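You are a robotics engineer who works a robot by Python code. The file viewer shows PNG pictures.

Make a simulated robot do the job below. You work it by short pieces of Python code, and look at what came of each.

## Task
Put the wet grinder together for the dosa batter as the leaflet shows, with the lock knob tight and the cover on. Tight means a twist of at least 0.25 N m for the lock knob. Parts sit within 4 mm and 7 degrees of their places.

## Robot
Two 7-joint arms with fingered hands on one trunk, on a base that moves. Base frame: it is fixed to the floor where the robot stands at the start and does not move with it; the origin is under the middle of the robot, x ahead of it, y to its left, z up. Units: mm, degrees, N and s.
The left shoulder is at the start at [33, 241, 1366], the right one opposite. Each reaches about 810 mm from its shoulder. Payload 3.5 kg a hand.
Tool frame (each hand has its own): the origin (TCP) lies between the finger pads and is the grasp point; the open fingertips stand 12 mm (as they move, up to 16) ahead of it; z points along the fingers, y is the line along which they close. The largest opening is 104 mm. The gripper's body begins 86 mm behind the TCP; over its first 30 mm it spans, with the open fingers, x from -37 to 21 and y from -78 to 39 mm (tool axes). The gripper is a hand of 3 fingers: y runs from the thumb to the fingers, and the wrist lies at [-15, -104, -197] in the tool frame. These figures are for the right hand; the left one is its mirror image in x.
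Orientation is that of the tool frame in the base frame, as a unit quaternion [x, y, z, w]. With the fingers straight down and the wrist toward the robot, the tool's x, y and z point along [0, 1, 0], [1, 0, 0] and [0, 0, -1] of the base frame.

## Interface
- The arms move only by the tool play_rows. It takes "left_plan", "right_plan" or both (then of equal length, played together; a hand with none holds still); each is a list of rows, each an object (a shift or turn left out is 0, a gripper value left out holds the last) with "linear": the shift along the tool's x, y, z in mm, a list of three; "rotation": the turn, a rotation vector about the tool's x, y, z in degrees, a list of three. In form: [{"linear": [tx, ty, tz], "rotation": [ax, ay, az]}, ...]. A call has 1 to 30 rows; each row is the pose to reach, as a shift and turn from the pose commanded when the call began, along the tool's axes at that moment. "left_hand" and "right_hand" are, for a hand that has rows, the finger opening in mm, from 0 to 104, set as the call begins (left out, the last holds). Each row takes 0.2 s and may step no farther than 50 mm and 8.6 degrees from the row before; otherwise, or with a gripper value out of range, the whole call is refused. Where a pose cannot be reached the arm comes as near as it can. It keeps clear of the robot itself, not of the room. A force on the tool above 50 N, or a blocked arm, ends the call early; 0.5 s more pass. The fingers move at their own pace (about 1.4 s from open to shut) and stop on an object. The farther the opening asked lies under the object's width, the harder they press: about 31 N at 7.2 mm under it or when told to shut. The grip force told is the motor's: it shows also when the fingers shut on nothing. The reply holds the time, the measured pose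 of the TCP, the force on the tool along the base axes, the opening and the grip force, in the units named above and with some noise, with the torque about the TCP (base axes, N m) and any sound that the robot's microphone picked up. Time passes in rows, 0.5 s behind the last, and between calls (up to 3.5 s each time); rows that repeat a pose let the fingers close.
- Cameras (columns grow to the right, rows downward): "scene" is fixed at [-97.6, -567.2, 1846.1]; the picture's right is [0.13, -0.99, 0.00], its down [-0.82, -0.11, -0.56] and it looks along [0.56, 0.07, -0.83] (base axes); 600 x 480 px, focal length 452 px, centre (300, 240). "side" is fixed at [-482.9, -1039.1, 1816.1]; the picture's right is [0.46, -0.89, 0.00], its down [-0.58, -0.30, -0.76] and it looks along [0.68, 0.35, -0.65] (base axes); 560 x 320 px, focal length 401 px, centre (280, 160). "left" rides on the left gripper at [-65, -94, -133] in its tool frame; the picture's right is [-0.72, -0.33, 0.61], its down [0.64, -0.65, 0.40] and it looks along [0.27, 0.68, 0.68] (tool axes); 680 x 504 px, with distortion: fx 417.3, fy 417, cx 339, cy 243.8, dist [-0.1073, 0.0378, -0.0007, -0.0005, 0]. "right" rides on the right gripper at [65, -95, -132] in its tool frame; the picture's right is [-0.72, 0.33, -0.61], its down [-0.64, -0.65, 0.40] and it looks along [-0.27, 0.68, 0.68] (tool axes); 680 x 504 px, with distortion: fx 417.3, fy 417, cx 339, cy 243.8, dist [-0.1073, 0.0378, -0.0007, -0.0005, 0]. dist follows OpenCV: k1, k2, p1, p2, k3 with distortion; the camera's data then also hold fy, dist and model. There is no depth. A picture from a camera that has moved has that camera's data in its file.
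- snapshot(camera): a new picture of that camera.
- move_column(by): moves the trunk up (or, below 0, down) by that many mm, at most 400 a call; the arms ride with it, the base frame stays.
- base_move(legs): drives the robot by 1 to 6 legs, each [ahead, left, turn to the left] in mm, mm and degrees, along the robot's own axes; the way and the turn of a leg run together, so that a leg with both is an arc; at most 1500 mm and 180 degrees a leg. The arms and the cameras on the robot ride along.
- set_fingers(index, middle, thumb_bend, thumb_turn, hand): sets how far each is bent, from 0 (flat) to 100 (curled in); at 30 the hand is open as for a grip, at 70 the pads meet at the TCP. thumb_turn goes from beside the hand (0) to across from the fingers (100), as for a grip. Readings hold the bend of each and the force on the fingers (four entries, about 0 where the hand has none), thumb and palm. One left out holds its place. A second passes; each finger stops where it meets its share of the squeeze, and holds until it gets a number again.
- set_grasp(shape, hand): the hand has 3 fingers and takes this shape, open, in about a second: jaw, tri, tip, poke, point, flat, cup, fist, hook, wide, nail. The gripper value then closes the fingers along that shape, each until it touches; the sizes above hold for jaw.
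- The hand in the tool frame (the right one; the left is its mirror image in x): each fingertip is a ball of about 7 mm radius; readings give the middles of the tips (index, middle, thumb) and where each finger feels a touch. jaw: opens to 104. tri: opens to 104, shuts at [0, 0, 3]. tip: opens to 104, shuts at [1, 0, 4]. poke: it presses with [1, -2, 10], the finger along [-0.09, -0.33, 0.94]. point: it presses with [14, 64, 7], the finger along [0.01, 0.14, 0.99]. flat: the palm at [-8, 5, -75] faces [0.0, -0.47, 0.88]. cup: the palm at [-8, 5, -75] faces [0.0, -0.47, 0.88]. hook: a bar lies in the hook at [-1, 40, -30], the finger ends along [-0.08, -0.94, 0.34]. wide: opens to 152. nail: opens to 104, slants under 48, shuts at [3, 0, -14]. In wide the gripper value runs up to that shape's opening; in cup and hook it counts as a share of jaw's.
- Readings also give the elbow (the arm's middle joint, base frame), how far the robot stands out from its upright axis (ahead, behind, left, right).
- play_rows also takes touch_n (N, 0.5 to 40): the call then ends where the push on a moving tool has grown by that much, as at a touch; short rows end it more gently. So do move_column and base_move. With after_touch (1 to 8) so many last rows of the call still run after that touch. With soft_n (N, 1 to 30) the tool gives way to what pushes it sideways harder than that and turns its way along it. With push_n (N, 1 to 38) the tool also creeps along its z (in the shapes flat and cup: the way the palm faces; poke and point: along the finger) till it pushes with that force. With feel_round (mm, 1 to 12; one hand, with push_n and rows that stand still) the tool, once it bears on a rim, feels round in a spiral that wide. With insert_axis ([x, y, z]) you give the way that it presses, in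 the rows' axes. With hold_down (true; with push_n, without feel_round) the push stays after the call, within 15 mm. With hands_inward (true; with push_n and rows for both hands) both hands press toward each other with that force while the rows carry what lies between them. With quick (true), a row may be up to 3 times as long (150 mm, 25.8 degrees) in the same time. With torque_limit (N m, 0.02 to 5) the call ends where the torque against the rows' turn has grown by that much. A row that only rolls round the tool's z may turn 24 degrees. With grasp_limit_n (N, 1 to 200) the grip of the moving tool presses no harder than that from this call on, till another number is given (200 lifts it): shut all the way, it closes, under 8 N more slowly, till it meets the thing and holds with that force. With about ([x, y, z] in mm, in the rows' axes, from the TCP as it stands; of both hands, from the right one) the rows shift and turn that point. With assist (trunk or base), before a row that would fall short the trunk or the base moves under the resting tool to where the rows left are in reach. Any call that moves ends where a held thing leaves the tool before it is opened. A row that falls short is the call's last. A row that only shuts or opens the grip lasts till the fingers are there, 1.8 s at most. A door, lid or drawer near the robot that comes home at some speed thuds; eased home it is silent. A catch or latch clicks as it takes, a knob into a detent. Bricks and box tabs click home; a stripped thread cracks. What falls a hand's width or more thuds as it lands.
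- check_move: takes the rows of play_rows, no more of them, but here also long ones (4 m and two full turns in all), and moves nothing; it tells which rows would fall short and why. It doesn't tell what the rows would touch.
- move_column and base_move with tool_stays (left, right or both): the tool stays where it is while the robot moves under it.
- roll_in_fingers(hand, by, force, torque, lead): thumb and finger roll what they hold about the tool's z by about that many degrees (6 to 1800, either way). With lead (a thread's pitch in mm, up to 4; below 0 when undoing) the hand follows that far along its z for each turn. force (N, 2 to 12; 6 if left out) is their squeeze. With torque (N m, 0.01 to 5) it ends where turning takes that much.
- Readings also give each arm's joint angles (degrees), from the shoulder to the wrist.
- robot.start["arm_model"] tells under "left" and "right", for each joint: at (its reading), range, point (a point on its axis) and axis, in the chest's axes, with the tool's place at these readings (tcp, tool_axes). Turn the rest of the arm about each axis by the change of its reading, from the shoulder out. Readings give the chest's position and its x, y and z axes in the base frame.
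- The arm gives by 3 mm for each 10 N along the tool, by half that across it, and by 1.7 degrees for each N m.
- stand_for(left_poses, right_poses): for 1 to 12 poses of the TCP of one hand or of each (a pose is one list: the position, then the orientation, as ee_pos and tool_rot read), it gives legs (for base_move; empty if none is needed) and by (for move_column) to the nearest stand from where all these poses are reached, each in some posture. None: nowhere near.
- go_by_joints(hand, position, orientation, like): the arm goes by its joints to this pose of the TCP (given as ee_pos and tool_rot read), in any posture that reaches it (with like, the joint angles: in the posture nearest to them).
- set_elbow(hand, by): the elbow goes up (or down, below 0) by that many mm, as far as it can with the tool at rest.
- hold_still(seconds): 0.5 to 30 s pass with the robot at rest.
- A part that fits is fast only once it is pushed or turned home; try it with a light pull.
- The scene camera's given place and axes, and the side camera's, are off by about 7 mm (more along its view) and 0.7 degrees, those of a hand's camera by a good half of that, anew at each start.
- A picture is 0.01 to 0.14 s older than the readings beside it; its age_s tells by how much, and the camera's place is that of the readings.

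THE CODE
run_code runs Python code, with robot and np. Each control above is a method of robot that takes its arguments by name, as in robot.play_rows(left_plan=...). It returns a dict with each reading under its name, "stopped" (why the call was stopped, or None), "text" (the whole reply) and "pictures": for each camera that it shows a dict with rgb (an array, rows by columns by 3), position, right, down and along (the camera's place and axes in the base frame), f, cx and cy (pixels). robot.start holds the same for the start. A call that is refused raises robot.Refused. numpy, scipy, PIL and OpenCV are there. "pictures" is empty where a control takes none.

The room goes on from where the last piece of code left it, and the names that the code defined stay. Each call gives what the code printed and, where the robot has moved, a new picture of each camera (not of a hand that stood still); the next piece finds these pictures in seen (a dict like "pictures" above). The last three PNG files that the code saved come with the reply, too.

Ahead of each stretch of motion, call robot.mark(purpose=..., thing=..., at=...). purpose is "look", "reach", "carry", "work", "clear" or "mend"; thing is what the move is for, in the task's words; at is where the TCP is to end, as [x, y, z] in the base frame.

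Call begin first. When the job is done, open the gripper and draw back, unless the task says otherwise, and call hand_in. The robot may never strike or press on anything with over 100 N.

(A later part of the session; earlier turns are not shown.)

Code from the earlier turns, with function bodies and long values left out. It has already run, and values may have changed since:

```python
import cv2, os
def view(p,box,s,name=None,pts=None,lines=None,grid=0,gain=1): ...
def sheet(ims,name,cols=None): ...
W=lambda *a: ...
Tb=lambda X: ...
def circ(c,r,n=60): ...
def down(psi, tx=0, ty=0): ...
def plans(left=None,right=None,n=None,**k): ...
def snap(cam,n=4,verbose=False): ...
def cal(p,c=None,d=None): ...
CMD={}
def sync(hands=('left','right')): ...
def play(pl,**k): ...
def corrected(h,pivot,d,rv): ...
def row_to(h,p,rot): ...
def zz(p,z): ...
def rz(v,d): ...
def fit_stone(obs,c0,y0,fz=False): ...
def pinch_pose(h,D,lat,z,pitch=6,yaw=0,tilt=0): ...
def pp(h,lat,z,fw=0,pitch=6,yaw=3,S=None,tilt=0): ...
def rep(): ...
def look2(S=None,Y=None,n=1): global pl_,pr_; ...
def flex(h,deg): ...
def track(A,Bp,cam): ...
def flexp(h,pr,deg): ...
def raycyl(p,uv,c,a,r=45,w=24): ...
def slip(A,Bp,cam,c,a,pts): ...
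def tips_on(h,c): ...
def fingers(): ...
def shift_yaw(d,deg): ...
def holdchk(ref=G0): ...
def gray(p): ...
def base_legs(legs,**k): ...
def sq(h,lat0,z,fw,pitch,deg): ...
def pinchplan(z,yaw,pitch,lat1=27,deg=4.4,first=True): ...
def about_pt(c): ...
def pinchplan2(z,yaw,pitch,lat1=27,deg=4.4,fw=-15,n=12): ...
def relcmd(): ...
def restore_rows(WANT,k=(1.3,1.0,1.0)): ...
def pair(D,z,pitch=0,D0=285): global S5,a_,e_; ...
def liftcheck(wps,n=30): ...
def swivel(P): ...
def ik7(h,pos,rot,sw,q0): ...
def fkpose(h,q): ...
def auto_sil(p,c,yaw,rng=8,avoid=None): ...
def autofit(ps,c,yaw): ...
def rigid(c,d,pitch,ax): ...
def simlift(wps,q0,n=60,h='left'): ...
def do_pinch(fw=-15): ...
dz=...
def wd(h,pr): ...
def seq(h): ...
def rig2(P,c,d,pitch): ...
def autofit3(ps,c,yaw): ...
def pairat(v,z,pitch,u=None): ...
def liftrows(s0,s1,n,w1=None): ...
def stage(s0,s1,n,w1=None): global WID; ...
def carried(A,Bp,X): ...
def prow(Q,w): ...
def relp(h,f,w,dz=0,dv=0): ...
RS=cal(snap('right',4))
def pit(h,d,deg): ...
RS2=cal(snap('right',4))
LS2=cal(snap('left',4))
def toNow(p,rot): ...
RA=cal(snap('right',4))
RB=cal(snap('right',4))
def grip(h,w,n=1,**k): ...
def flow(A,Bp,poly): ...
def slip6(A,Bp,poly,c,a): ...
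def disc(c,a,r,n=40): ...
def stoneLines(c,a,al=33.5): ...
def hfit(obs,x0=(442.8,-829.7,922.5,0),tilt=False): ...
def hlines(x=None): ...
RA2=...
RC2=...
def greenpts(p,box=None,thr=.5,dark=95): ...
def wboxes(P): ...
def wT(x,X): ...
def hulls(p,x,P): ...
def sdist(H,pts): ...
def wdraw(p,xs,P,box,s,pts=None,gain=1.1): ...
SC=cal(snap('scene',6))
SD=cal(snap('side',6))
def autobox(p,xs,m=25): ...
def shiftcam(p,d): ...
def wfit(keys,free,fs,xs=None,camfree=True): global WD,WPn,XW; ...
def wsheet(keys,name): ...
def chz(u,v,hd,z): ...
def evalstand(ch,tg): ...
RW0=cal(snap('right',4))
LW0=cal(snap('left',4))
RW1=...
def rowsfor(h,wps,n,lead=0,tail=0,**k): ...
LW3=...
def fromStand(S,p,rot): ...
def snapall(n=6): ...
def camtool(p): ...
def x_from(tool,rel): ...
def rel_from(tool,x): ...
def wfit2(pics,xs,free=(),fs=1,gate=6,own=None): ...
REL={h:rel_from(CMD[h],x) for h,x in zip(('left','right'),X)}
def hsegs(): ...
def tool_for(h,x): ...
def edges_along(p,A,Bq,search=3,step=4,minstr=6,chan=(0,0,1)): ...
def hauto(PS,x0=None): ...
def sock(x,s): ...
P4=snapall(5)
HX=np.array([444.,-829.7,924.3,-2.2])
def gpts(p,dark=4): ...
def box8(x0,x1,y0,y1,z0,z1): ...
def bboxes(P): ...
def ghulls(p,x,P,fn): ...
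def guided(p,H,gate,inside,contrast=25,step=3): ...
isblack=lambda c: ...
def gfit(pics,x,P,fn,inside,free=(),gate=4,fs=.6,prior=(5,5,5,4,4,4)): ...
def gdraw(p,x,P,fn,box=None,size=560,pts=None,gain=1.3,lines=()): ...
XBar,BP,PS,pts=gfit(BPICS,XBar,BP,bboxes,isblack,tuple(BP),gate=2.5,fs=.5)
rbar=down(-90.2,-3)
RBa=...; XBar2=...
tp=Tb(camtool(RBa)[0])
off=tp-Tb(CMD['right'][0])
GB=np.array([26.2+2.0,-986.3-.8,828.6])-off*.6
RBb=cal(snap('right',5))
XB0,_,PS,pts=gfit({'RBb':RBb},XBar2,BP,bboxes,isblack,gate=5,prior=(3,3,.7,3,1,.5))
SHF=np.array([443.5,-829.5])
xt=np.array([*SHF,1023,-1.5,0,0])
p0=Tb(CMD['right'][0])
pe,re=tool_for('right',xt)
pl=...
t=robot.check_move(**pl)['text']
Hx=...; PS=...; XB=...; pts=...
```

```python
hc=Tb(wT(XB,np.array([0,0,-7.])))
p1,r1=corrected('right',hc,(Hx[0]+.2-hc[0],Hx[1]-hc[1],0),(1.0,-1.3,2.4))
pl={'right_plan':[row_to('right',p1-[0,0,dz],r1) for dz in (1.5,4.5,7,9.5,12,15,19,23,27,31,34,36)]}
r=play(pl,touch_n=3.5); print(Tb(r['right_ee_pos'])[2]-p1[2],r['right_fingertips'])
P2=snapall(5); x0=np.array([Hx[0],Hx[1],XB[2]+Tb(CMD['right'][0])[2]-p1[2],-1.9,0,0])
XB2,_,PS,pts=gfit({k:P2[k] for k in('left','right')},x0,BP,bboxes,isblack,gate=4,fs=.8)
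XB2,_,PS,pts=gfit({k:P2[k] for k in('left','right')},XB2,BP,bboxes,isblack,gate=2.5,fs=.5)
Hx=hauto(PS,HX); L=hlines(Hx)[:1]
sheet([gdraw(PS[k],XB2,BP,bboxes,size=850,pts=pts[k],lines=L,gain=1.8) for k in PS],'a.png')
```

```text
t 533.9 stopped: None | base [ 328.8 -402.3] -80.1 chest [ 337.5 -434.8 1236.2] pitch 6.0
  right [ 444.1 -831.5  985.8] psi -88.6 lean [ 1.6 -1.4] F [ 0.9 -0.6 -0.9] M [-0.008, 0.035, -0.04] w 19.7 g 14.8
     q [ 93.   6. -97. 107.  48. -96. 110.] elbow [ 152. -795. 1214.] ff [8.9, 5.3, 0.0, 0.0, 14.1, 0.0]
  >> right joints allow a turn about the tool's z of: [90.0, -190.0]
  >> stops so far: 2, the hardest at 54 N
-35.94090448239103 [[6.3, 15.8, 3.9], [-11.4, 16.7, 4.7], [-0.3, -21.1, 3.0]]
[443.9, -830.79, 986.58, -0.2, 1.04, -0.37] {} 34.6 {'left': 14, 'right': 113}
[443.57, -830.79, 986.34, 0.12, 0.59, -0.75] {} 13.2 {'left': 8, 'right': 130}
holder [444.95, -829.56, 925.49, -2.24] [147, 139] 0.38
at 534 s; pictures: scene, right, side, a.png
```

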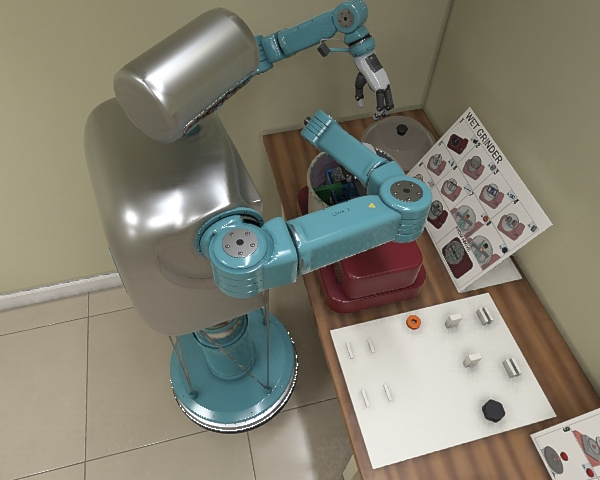

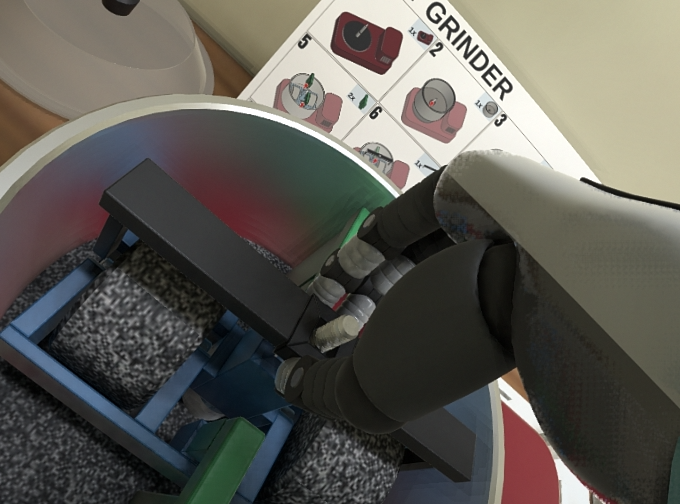

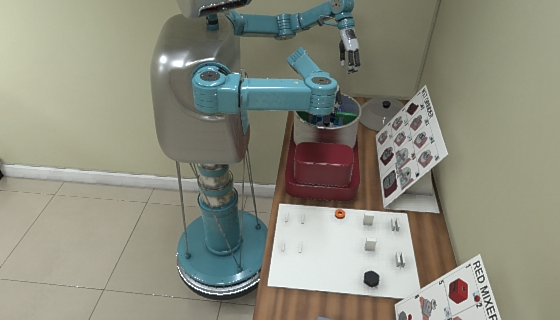

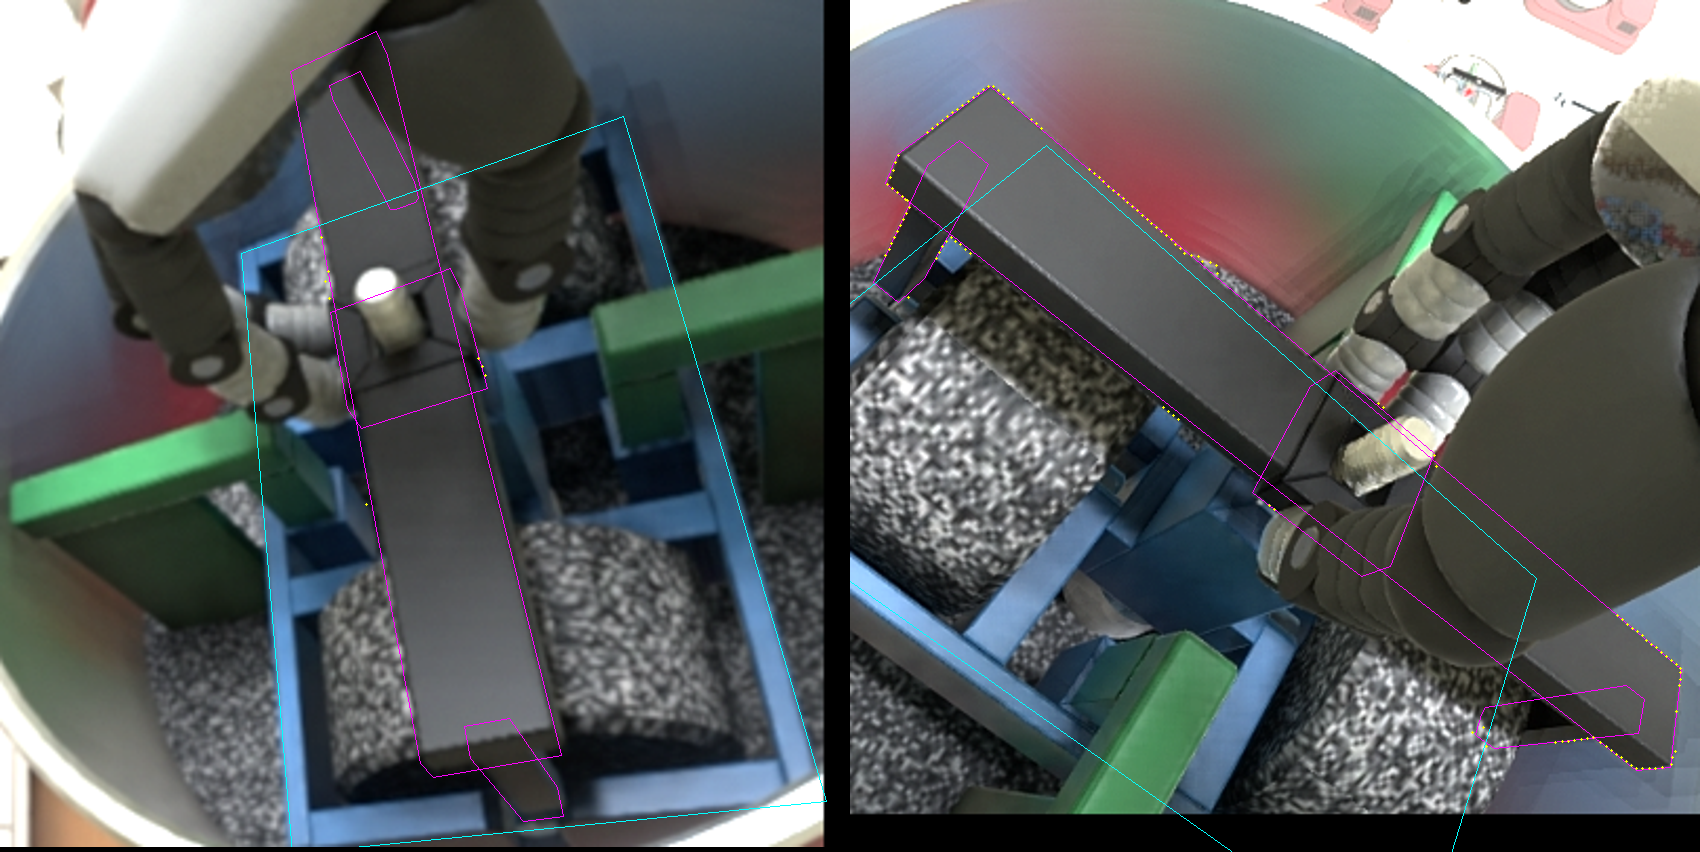

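```python
hc=Tb(wT(XB2,np.array([0,0,-7.])))
p1,r1=corrected('right',hc,(.3,1.0,0),(-.6,.6,-1.6))
pl={'right_plan':[row_to('right',p1-[0,0,dz],r1) for dz in (.5,2,4,6,8,10,12,13.5,15)]}
r=play(pl,touch_n=4); print(Tb(r['right_ee_pos'])[2]-p1[2],r['right_fingertips'],[l for l in r['text'].split('\n') if 'touch' in l])
P3=snapall(5); x0=np.array([443.8,-829.6,XB2[2]+Tb(r['right_ee_pos'])[2]-p1[2],-1.5,0,0])
XB3,_,PS,pts=gfit({k:P3[k] for k in('left','right')},x0,BP,bboxes,isblack,gate=4,fs=.8)
XB3,_,PS,pts=gfit({k:P3[k] for k in('left','right')},XB3,BP,bboxes,isblack,gate=2.5,fs=.5)
Hx=hauto(PS,HX)
sheet([view(PS['left'],(470,130,680,370),3.6,gain=2),view(PS['right'],(70,140,400,460),2.7,gain=2)],'a.png')
```

```text
t 535.9 stopped: None | base [ 328.8 -402.3] -80.1 chest [ 337.5 -434.8 1236.2] pitch 6.0
  right [ 444.4 -831.   971.5] psi -90.3 lean [ 0.8 -2. ] F [ 0.  -0.5  0.5] M [-0.009, 0.004, -0.03] w 19.4 g 14.9
     q [ 91.   5. -98. 105.  46. -97. 112.] elbow [ 157. -793. 1205.] ff [9.4, 5.9, 0.0, 0.1, 14.2, 0.0]
  >> right joints allow a turn about the tool's z of: [90.0, -80.0]
  >> stops so far: 2, the hardest at 54 N
-14.240124227951355 [[6.3, 15.8, 3.9], [-11.4, 16.7, 4.7], [-0.3, -21.1, 3.0]] ['right_touch: [[6.4, 12.3, 4.5], [-11.1, 11.4, 4.9], [0.2, -16.3, 2.8]]']
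[444.4, -829.13, 973.71, -1.94, 0.12, -0.96] {} 30.1 {'left': 20, 'right': 123}
[444.49, -829.17, 973.5, -2.09, -0.21, -0.79] {} 12.5 {'left': 15, 'right': 126}
holder [444.37, -828.61, 925.13, -2.1] [143, 171] 0.39
at 536 s; pictures: scene, right, side, a.png
```

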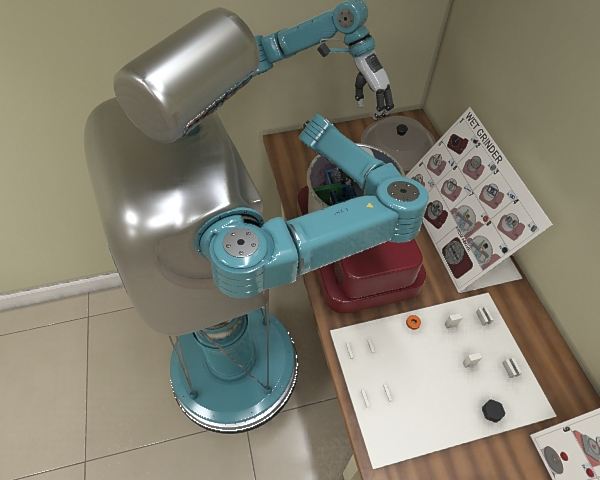

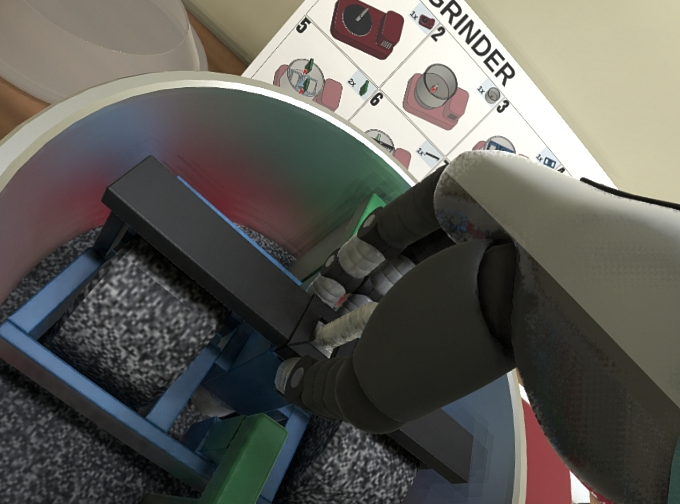

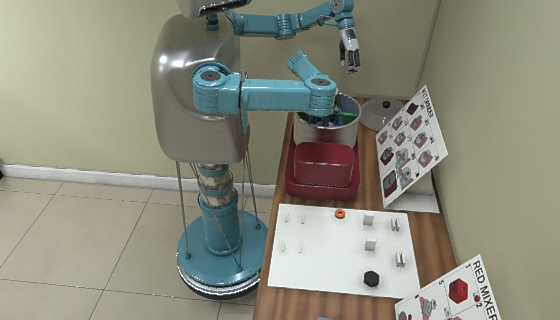

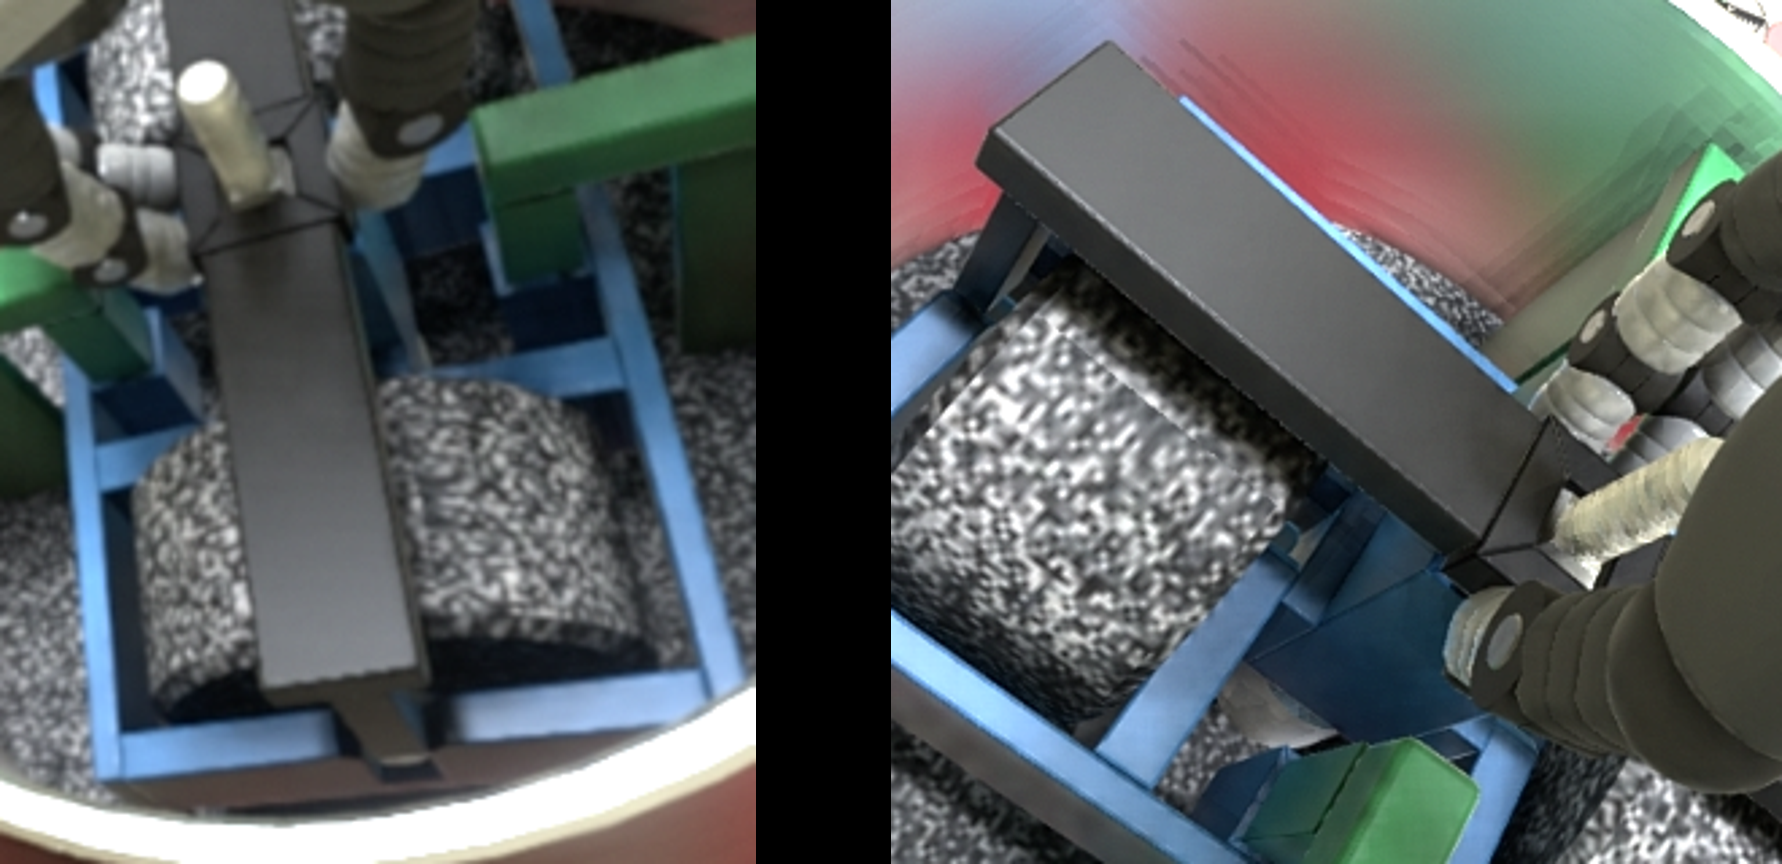

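```python
p1=Tb(CMD['right'][0]); r1=CMD['right'][1]
r=play({'right_plan':[row_to('right',p1-[0,0,dz],r1) for dz in (.8,1.6,2.4,3.2)]},touch_n=3.5); dz=Tb(r['right_ee_pos'])[2]-p1[2]; print(dz)
if r['right_wrist_force'][2]>1.5:
    p0=Tb(CMD['right'][0]); robot.mark(purpose='clear',thing='black bar',at=W(p0+[0,0,66]).tolist())
    r=play({'right_plan':[row_to('right',p0+[0,0,dz],r1) for dz in (0,0.5,4,16,36,56,66)]},right_hand=37)
P4=snapall(5)
XB4,_,PS,pts=gfit({k:P4[k] for k in('left','right')},XB3,BP,bboxes,isblack,gate=3,fs=.5); Hx=hauto(PS,HX)
sheet([view(PS['left'],(470,70,680,370),2.9,gain=2),view(PS['right'],(40,200,380,504),2.8,gain=2)],'a.png')
```

```text
t 537.2 stopped: stopped in row 4 (right hand): the force on the tool changed by as much as was asked; the commanded pose now lies on the row's line, as far along as the tool got | base [ 328.8 -402.3] -80.1 chest [ 337.5 -434.8 1236.2] pitch 6.0
  right [ 444.5 -831.   971.2] psi -90.3 lean [ 0.8 -2. ] F [ 0.2 -0.4  1.1] M [-0.002, 0.022, -0.03] w 20.0 g 15.3
     q [ 91.   5. -98. 105.  46. -97. 112.] elbow [ 161. -792. 1202.] ff [9.3, 6.6, 0.0, 0.0, 14.3, 0.0]
  >> right joints allow a turn about the tool's z of: [90.0, -80.0]
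  >> stops so far: 2, the hardest at 54 N
  >> stopped in row 4 (right hand): the force on the tool changed by as much as was asked; the commanded pose now lies on the row's line, as far along as the tool got
Traceback (most recent call last):
  File "code258", line 2, in <module>
    r=play({'right_plan':[row_to('right',p1-[0,0,dz],r1) for dz in (.8,1.6,2.4,3.2)]},touch_n=3.5); dz=Tb(r['right_ee_pos'])[2]-p1[2]; print(dz)
  File "code31", line 18, in play
    if r['stopped'] or any(a in k for a in('push_n','soft_n','assist','feel_round')) or 'short' in r['text']: sync(hs)
                                                                                                              ~~~~^^^^
  File "code31", line 8, in sync
    a=[q([0,0,0],r_) for r_ in ([0,0,0],[180,0,0],[0,180,0],[0,0,180])]; bx=q([1000,0,0],[0,0,0]); by=q([0,1000,0],[0,0,0])
       ~^^^^^^^^^^^^
  File "code31", line 7, in q
    return {h:np.array(ast.literal_eval(re.search(h+r' fingertips at the last pose[^:]*: (\[\[.*?\]\])',t).group(1))).mean(0) for h in hands}
                                        ^^^^^^^^^
AttributeError: 'scipy.spatial.transform._rotation.Rotation' object has no attribute 'search'
at 537 s; pictures: scene, side
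```

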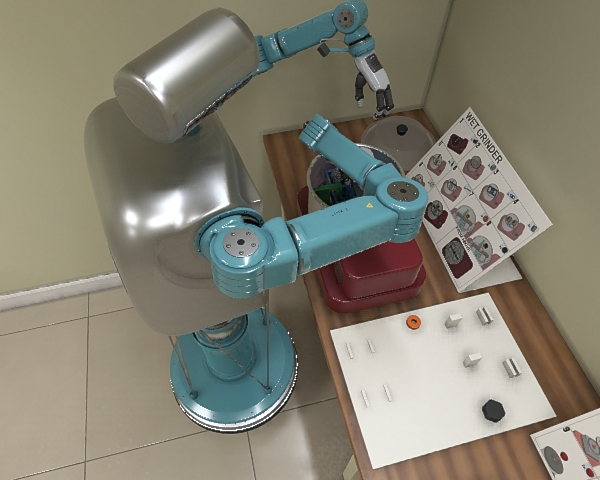

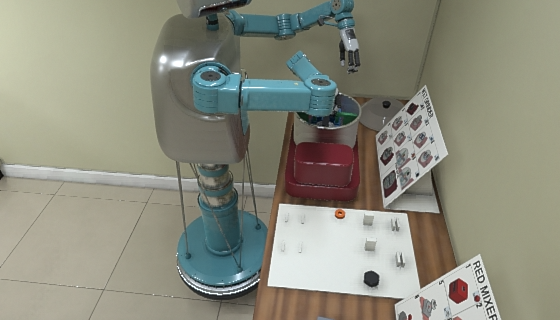

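```python
import re
sync(['right']); p0=Tb(CMD['right'][0]); r1=CMD['right'][1]
robot.mark(purpose='clear',thing='black bar',at=W(p0+[0,0,66]).tolist())
r=play({'right_plan':[row_to('right',p0+[0,0,dz],r1) for dz in (0,0.5,4,16,36,56,66)]},right_hand=37)
P4=snapall(5)
XB4,_,PS,pts=gfit({k:P4[k] for k in('left','right')},XB3,BP,bboxes,isblack,gate=3,fs=.5); Hx=hauto(PS,HX)
sheet([view(PS['left'],(470,70,680,370),2.9,gain=2),view(PS['right'],(40,200,380,504),2.8,gain=2)],'a.png')
WASH={'RA2':(RA2,(115,95,185,165)),'RC2':(RC2,(165,-5,235,65)),'LW3':(LW3,(550,355,620,425)),'RS':(RS,(130,22,200,92))}
KNB={'RW0':(RW0,(220,297,290,367)),'RW1':(RW1,(115,375,205,465)),'LW0':(LW0,(478,153,548,223)),'LS2':(LS2,(608,180,678,250))}
sheet([view(p,b,420/(b[2]-b[0]),grid=10,gain=g) for D_,g in((WASH,1),(KNB,2)) for p,b in D_.values()],'b.png',4)
```

```text
cmd right [ 445.1 -830.5  971.1] -90.23 [0.83, -2.01]
t 540.1 stopped: None | base [ 328.8 -402.3] -80.1 chest [ 337.5 -434.8 1236.2] pitch 6.0
  right [ 445.1 -830.  1037.7] psi -90.3 lean [ 0.9 -1.9] F [-0.7 -0.8 -0.5] M [0.048, 0.013, 0.01] w 34.9 g 0.1
     q [  96.    5.  -91.  107.   53. -102.  108.] elbow [ 160. -794. 1236.] ff [0.1, 0.0, 0.0, 0.0, 0.0, 0.1]
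  >> right joints allow a turn about the tool's z of: [90.0, -220.0]
  >> stops so far: 2, the hardest at 54 N
[444.64, -830.04, 973.36, -1.73, 1.65, -0.28] {} 17.6 {'left': 27, 'right': 92}
holder [444.62, -829.59, 926.64, -2.13] [206, 210] 0.33
at 540 s; pictures: scene, right, side, a.png, b.png
```

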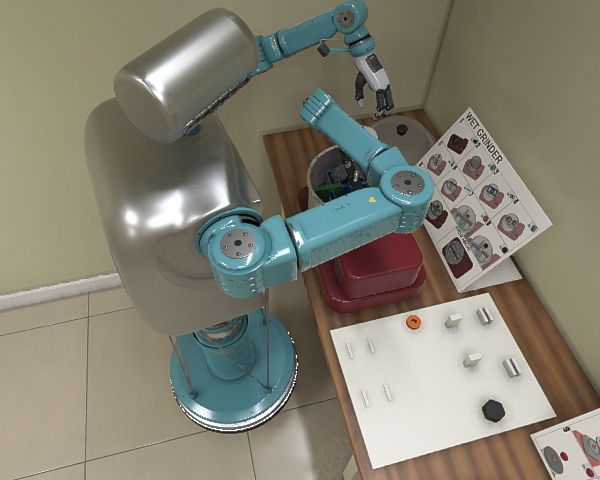

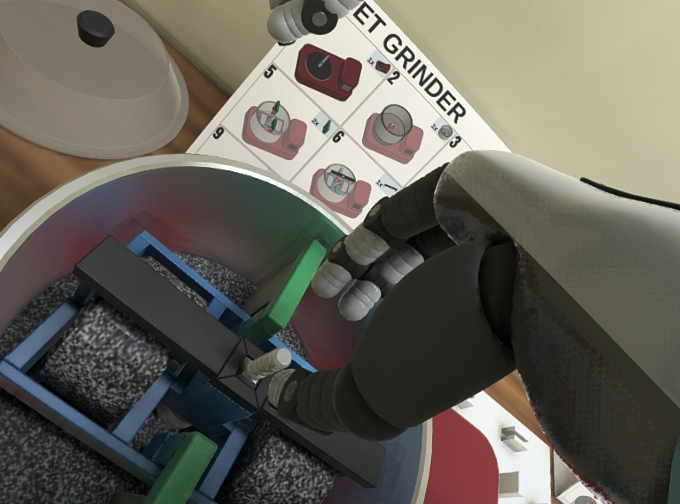

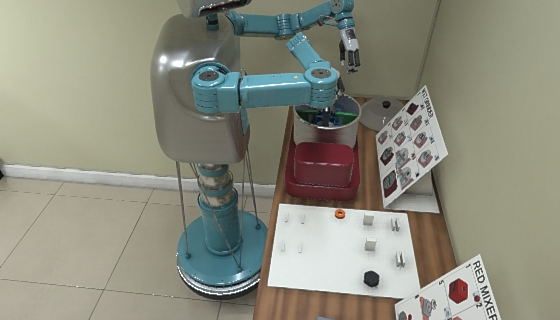

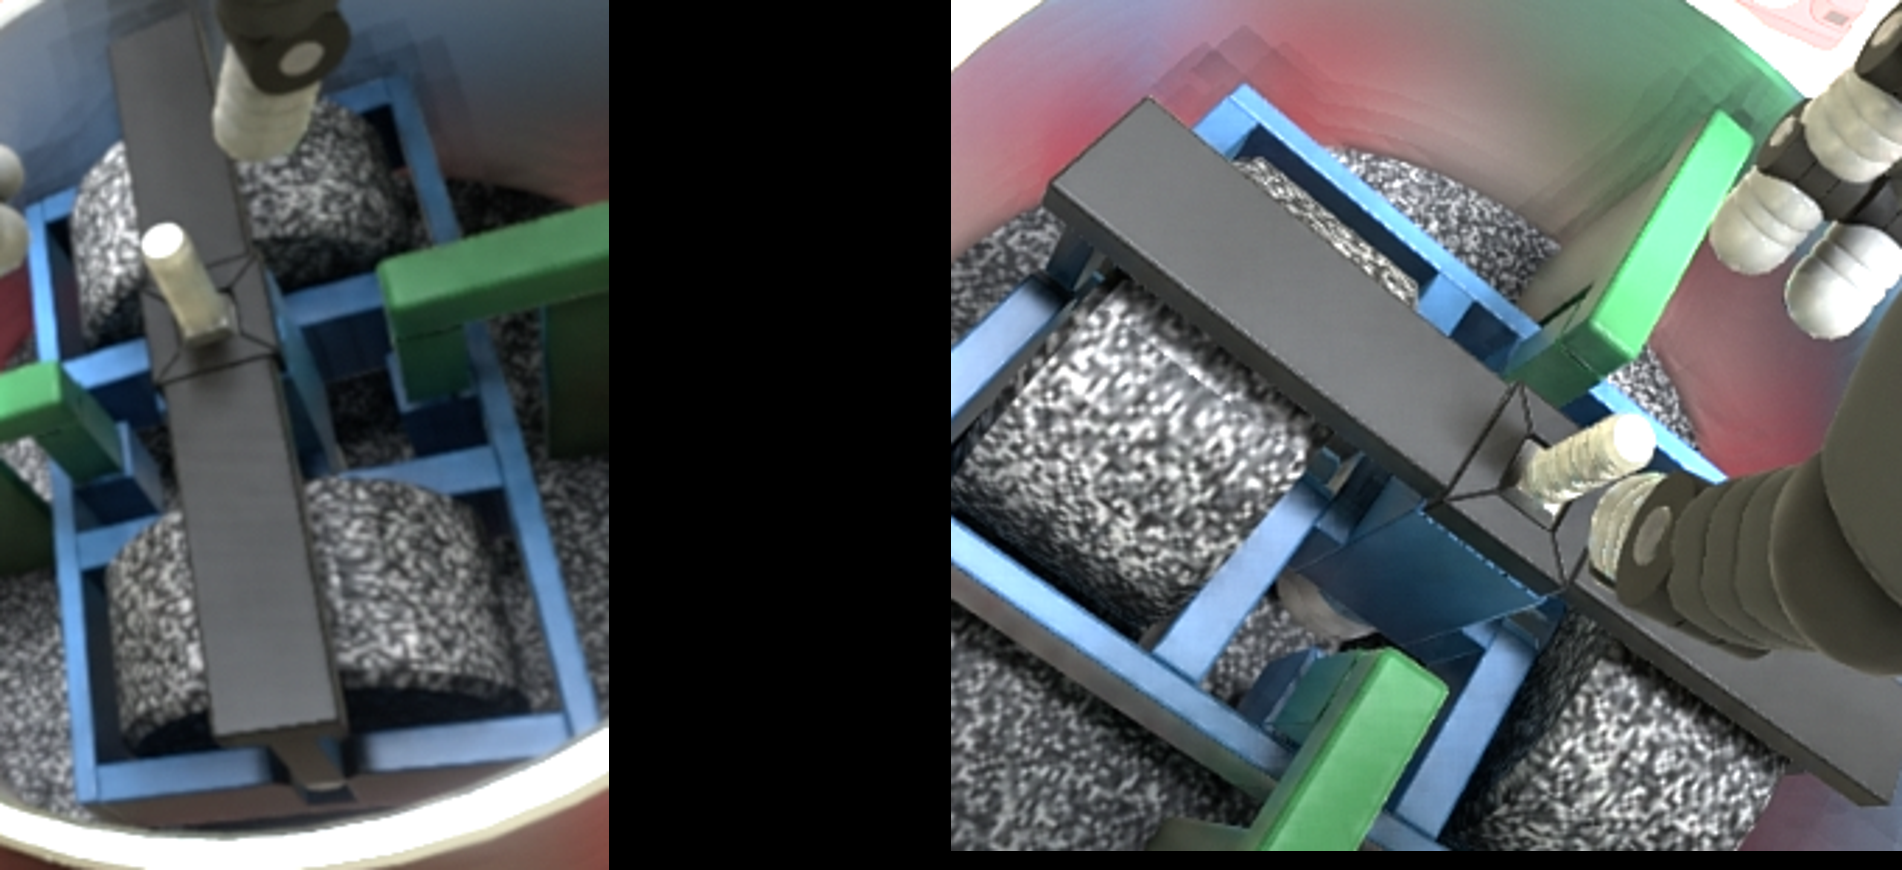

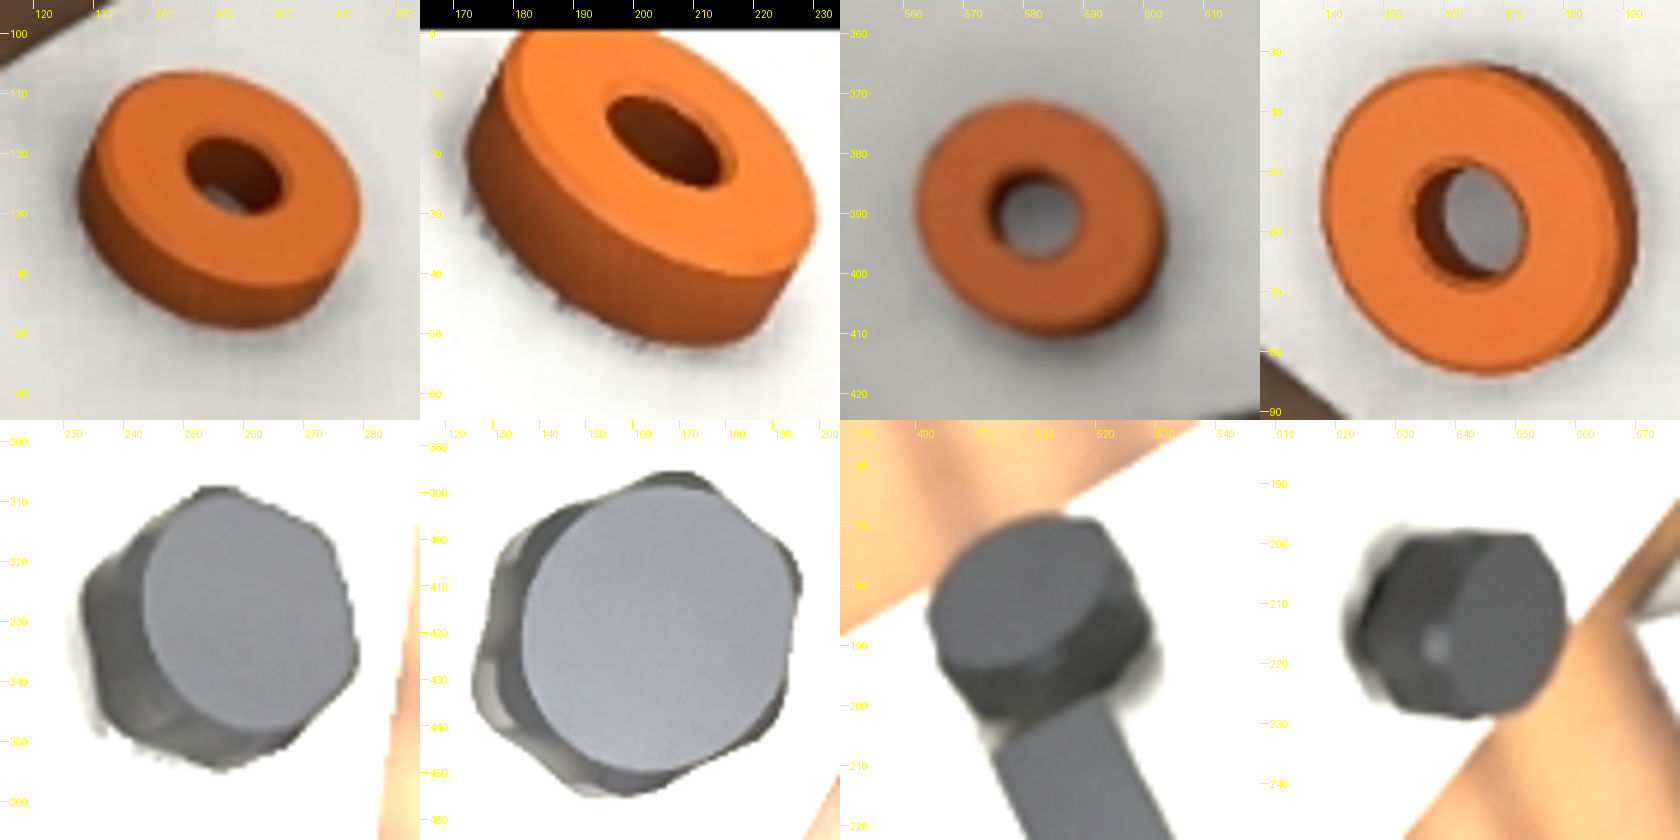

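```python
def ring(r,z,n=48): a=np.linspace(0,2*np.pi,n,endpoint=False); return np.c_[r*np.cos(a),r*np.sin(a),np.full(n,z)]
WAP=dict(r=17.5,h=12)
def wash(P): return [np.r_[ring(P['r']-.8,0),ring(P['r'],-.8),ring(P['r'],-P['h']+.5),ring(P['r']-.5,-P['h'])]]
isor=lambda c: c[0]>1.5*c[1] and c[1]>1.25*c[2] and c[0]>45
_guided=guided
def guided(p,H,gate,inside,contrast=25,step=3):
    I=p['rgb'].astype(np.float32); out=[]; ks=np.arange(-gate-2,gate+2.01,.25)
    for uv,h in H:
        V=uv[list(h.vertices)+[h.vertices[0]]]; cen=V.mean(0); s=np.r_[0,np.cumsum(np.linalg.norm(np.diff(V,axis=0),axis=1))]
        f=lambda t: np.array([np.interp(t%s[-1],s,V[:,k]) for k in(0,1)])
        for tt in np.arange(0,s[-1],step):
            x=f(tt); t=f(tt+1)-f(tt-1); t/=np.linalg.norm(t); n=np.array([t[1],-t[0]]); n*=np.sign(n@(x-cen))
            if not(gate+3<x[0]<I.shape[1]-gate-4 and gate+3<x[1]<I.shape[0]-gate-4) or sdist(H,(x+1.5*n)[None])[0]<1: continue
            Q=(x+ks[:,None]*n).astype(np.float32); C=cv2.remap(I,Q[None,:,0],Q[None,:,1],cv2.INTER_LINEAR)[0]
            d=np.linalg.norm(C[4:]-C[:-4],axis=1); best=None
            for k in np.argsort(-d)[:40]+2:
                if 7<=k<len(ks)-7 and inside(C[k-7]) and not inside(C[k+7]) and np.linalg.norm(C[k+7]-C[k-7])>contrast: best=k; break
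            if best is None: continue
            A_,B_=C[best-7],C[best+7]; fr=(C[best-7:best+8]-A_)@(B_-A_)/((B_-A_)@(B_-A_)); j=np.argmax(fr>.5)
            out.append(x+n*(ks[best-7+j-1]+.25*(.5-fr[j-1])/(fr[j]-fr[j-1])))
    return np.array(out).reshape(-1,2)
WAPICS=dict(RA2=RA2,RC2=RC2,LW3=LW3,RS=RS,RB=RB,RA=RA,RS2=RS2,LS2=LS2,SC=SC)
XWa=np.array([108.1,-895.7,781,0,0,0.]); flat=(5,5,5,.01,.05,.05)
XWa,WAP,PS,pts=gfit(WAPICS,XWa,WAP,wash,isor,('r','h'),gate=5,fs=1,prior=flat)
XWa,WAP,PS,pts=gfit(WAPICS,XWa,WAP,wash,isor,('r','h'),gate=2,fs=.5,prior=flat)
A=[gdraw(PS[k],XWa,WAP,wash,size=400,pts=pts[k],gain=1,lines=[circ(XWa[:3],6.5)]) for k in list(PS)[:4]]
KP=dict(r=19.5,R=22,h=24,h2=20,lr=6)
def knob(P):
    a=np.radians(np.arange(6)*60); L_=np.concatenate([ring(P['lr'],z,16)+[(P['R']-P['lr'])*np.cos(t),(P['R']-P['lr'])*np.sin(t),0] for t in a for z in(-1.5,-P['h2'])])
    return [np.r_[ring(P['r'],0),L_]]
KPICS=dict(RW0=RW0,RW1=RW1,LW0=LW0,LS2=LS2,LW3=LW3,SC=SC,SD=SD)
best=None
for y0 in (0,20,40):
    o=gfit(KPICS,np.array([-144.6,-982.9,792,y0,0,0.]),KP,knob,isblack,('R','h2'),gate=4,fs=1,prior=(5,5,3,30,.05,.05))
    print(o[0][3]%60)
XK,KP,PS,pts=gfit(KPICS,o[0],o[1],knob,isblack,('R','h2','lr'),gate=2.5,fs=.5,prior=(5,5,3,30,.05,.05))
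sheet(A+[gdraw(PS[k],XK,KP,knob,size=400,pts=pts[k],gain=2,lines=[circ(XK[:3],KP['r'])]) for k in list(PS)[:4]],'a.png',4)
```

```text
[107.59, -896.69, 780.29, -0.0, -0.0, -0.0] {'r': 18.03, 'h': 12.68} 20.1 {'RA2': 46, 'RC2': 42, 'LW3': 42, 'RS': 54, 'RB': 51, 'RA': 38, 'RS2': 32, 'LS2': 33, 'SC': 16}
[107.6, -896.74, 780.22, 0.0, -0.0, -0.0] {'r': 18.04, 'h': 12.63} 13.1 {'RA2': 48, 'RC2': 47, 'LW3': 43, 'RS': 56, 'RB': 52, 'RA': 39, 'RS2': 33, 'LS2': 34, 'SC': 16}
[-143.34, -983.45, 794.21, -6.09, -0.0, 0.0] {'R': 23.7, 'h2': 20.73} 42.9 {'RW0': 47, 'RW1': 69, 'LW0': 32, 'LS2': 36, 'LW3': 32, 'SC': 23, 'SD': 17}
53.910610667791076
[-143.38, -983.49, 794.09, -5.91, -0.0, 0.0] {'R': 23.69, 'h2': 20.73} 42.6 {'RW0': 47, 'RW1': 65, 'LW0': 31, 'LS2': 36, 'LW3': 34, 'SC': 23, 'SD': 17}
54.0936528901964
[-143.4, -983.53, 794.07, 53.86, 0.0, 0.0] {'R': 23.68, 'h2': 21.45} 40.7 {'RW0': 47, 'RW1': 69, 'LW0': 30, 'LS2': 36, 'LW3': 33, 'SC': 23, 'SD': 17}
53.862731639541884
[-143.05, -983.19, 794.48, 54.05, 0.0, 0.0] {'R': 23.7, 'h2': 18.02, 'lr': 8.03} 22.0 {'RW0': 51, 'RW1': 75, 'LW0': 33, 'LS2': 37, 'LW3': 35, 'SC': 25, 'SD': 19}
at 540 s; pictures: a.png
```

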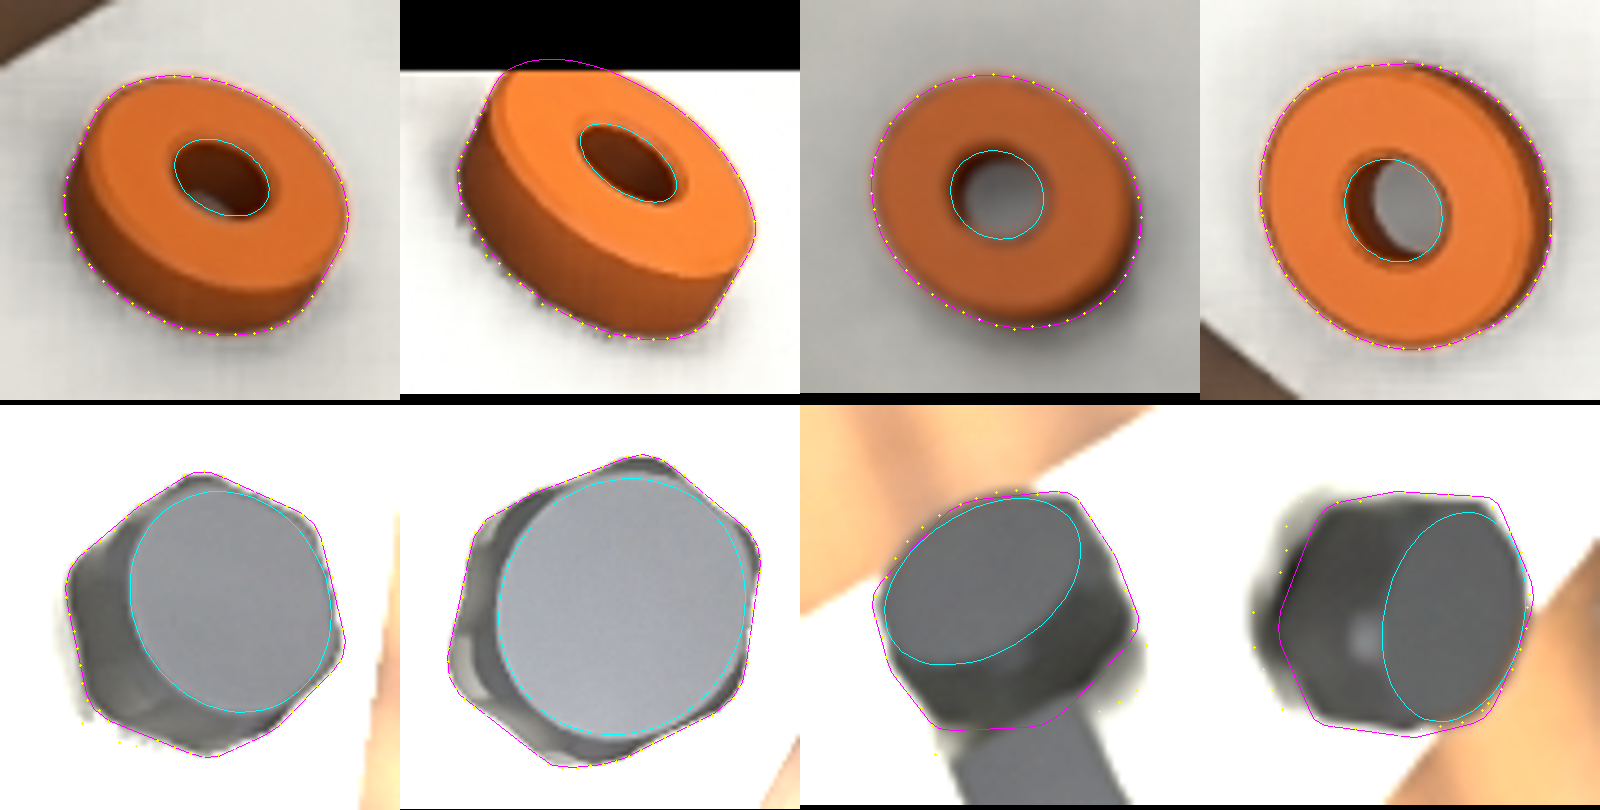

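```python
rwa=down(-70,-2); xdir=Tb(rwa.apply([1,0,0])); ydir=Tb(rwa.apply([0,1,0]))
GW=np.array([107.6,-896.7,779.7])+2*xdir*[1,1,0]+1.2*ydir*[1,1,0]
robot.mark(purpose='reach',thing='orange washer',at=W(GW).tolist())
pl=plans(right=[((270,-860,1030),down(-82,-2)),((128,-893,945),rwa),(GW+[0,0,45],rwa)],v=42); t=robot.check_move(**pl)['text']; print(len(pl['right_plan']),t.split('\n')[0])
if t.startswith('every'):
    r=play(pl,right_hand=62); RWa=cal(snap('right',5))
    XWa2,_,PS,pts=gfit({'a':RWa},XWa,WAP,wash,isor,gate=5,prior=(3,3,.5,.01,.05,.05)); off=Tb(camtool(RWa)[0])-Tb(CMD['right'][0]); print(off)
    gdraw(RWa,XWa,WAP,wash,size=500,pts=pts['a']).save('a.png')
```

```text
13 every row is in reach
t 543.2 stopped: None | base [ 328.8 -402.3] -80.1 chest [ 337.9 -435.2 1237.8] pitch 5.9
  right [ 108.7 -896.7  824.1] psi -70.0 lean [ 0.7 -2. ] F [-0.1 -0.5 -0.1] M [0.022, 0.002, -0.02] w 63.5 g 0.0
     q [  70.   67. -104.  111.   20.  -38.   73.] elbow [-138. -668. 1168.] ff [0.0, 0.0, 0.1, 0.1, 0.0, 0.0]
  >> right joints allow a turn about the tool's z of: [140.0, -30.0]
  >> stops so far: 2, the hardest at 54 N
[106.69, -896.15, 780.28, 0.0, -0.0, -0.0] {} 9.3 {'a': 81}
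[-0.2 -0.  -1. ]
at 543 s; pictures: scene, right, side, a.png
```

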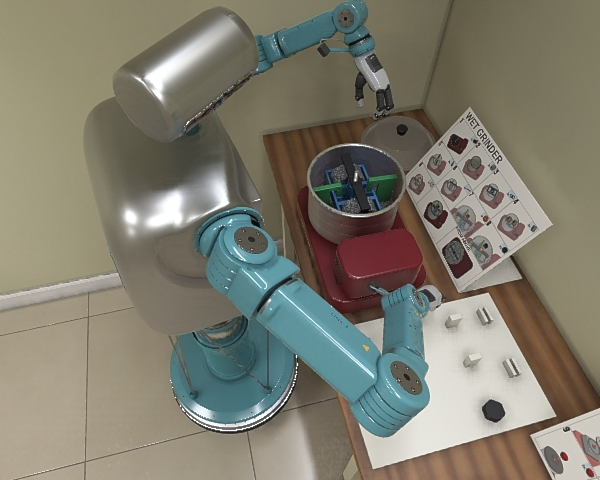

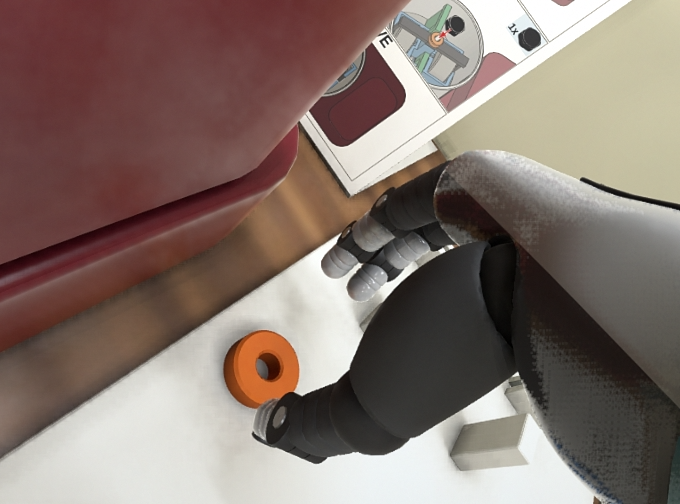

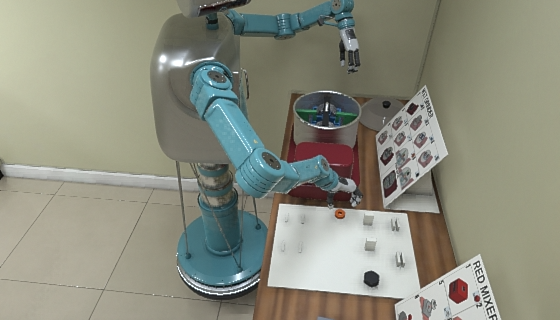

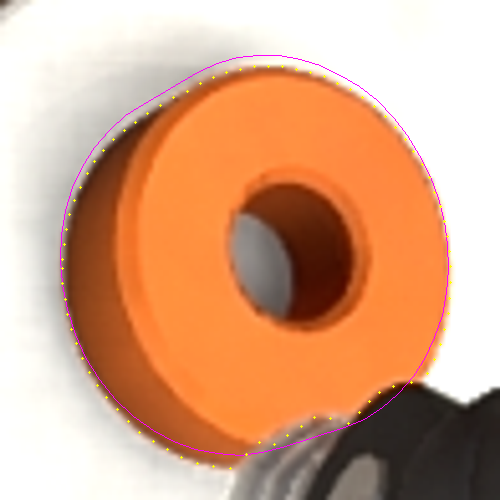

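```python
GW=np.array([106.9,-896.3,780.2])+2*xdir*[1,1,0]+1.2*ydir*[1,1,0]
r=play(plans(right=[(GW,None)],n=4))
r=grip('right',0,4,grasp_limit_n=14)
RWb=cal(snap('right',5)); XW0,_,PS,pts=gfit({'a':RWb},XWa2,WAP,wash,isor,gate=7,prior=(3,3,.5,.01,.5,.5)); XW0,_,PS,pts=gfit({'a':RWb},XW0,WAP,wash,isor,gate=3,prior=(3,3,.5,.01,.5,.5))
gdraw(PS['a'],XW0,WAP,wash,size=500,pts=pts['a'],lines=[circ(XW0[:3],7)]).save('a.png')
```

```text
t 544.4 stopped: None | base [ 328.8 -402.3] -80.1 chest [ 337.5 -435.6 1236.8] pitch 6.0
  right [ 110.3 -895.8  781.1] psi -70.1 lean [ 0.7 -1.8] F [-1.  -1.   3.5] M [0.174, 0.06, 0.0] w 64.0 g 0.0
     q [  66.   63. -105.  105.   12.  -34.   80.] elbow [-124. -674. 1148.] ff [0.0, 0.1, 0.1, 0.1, 3.4, 0.1]
  >> right joints allow a turn about the tool's z of: [150.0, -40.0]
  >> stops so far: 2, the hardest at 54 N
t 547.3 stopped: None | base [ 328.8 -402.3] -80.1 chest [ 337.5 -435.8 1236.7] pitch 6.0
  right [ 109.8 -895.8  780.2] psi -70.1 lean [ 0.7 -1.7] F [0.2 0.5 2.2] M [0.093, 0.071, 0.06] w 19.4 g 13.9
     q [  66.   63. -105.  105.   12.  -34.   80.] elbow [-124. -674. 1148.] ff [9.1, 6.1, 0.0, 0.1, 16.5, 0.0]
  >> right joints allow a turn about the tool's z of: [150.0, -40.0]
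  >> stops so far: 2, the hardest at 54 N
  tips [[7.3, 4.7, 3.9], [-10.8, 6.4, 4.0], [0.5, -36.5, 2.4]] [70.0, 70.0, 55.0, 100.0] ['right_touch: [[4.0, 1.1, 3.9], [-11.4, 1.1, 4.3], [-1.1, -33.4, 4.9]]']
[107.68, -895.71, 780.27, 0.0, -0.03, -0.06] {} 10.6 {'a': 33}
[107.89, -895.4, 780.31, 0.0, -0.06, -0.1] {} 6.3 {'a': 28}
at 547 s; pictures: scene, right, side, a.png
```

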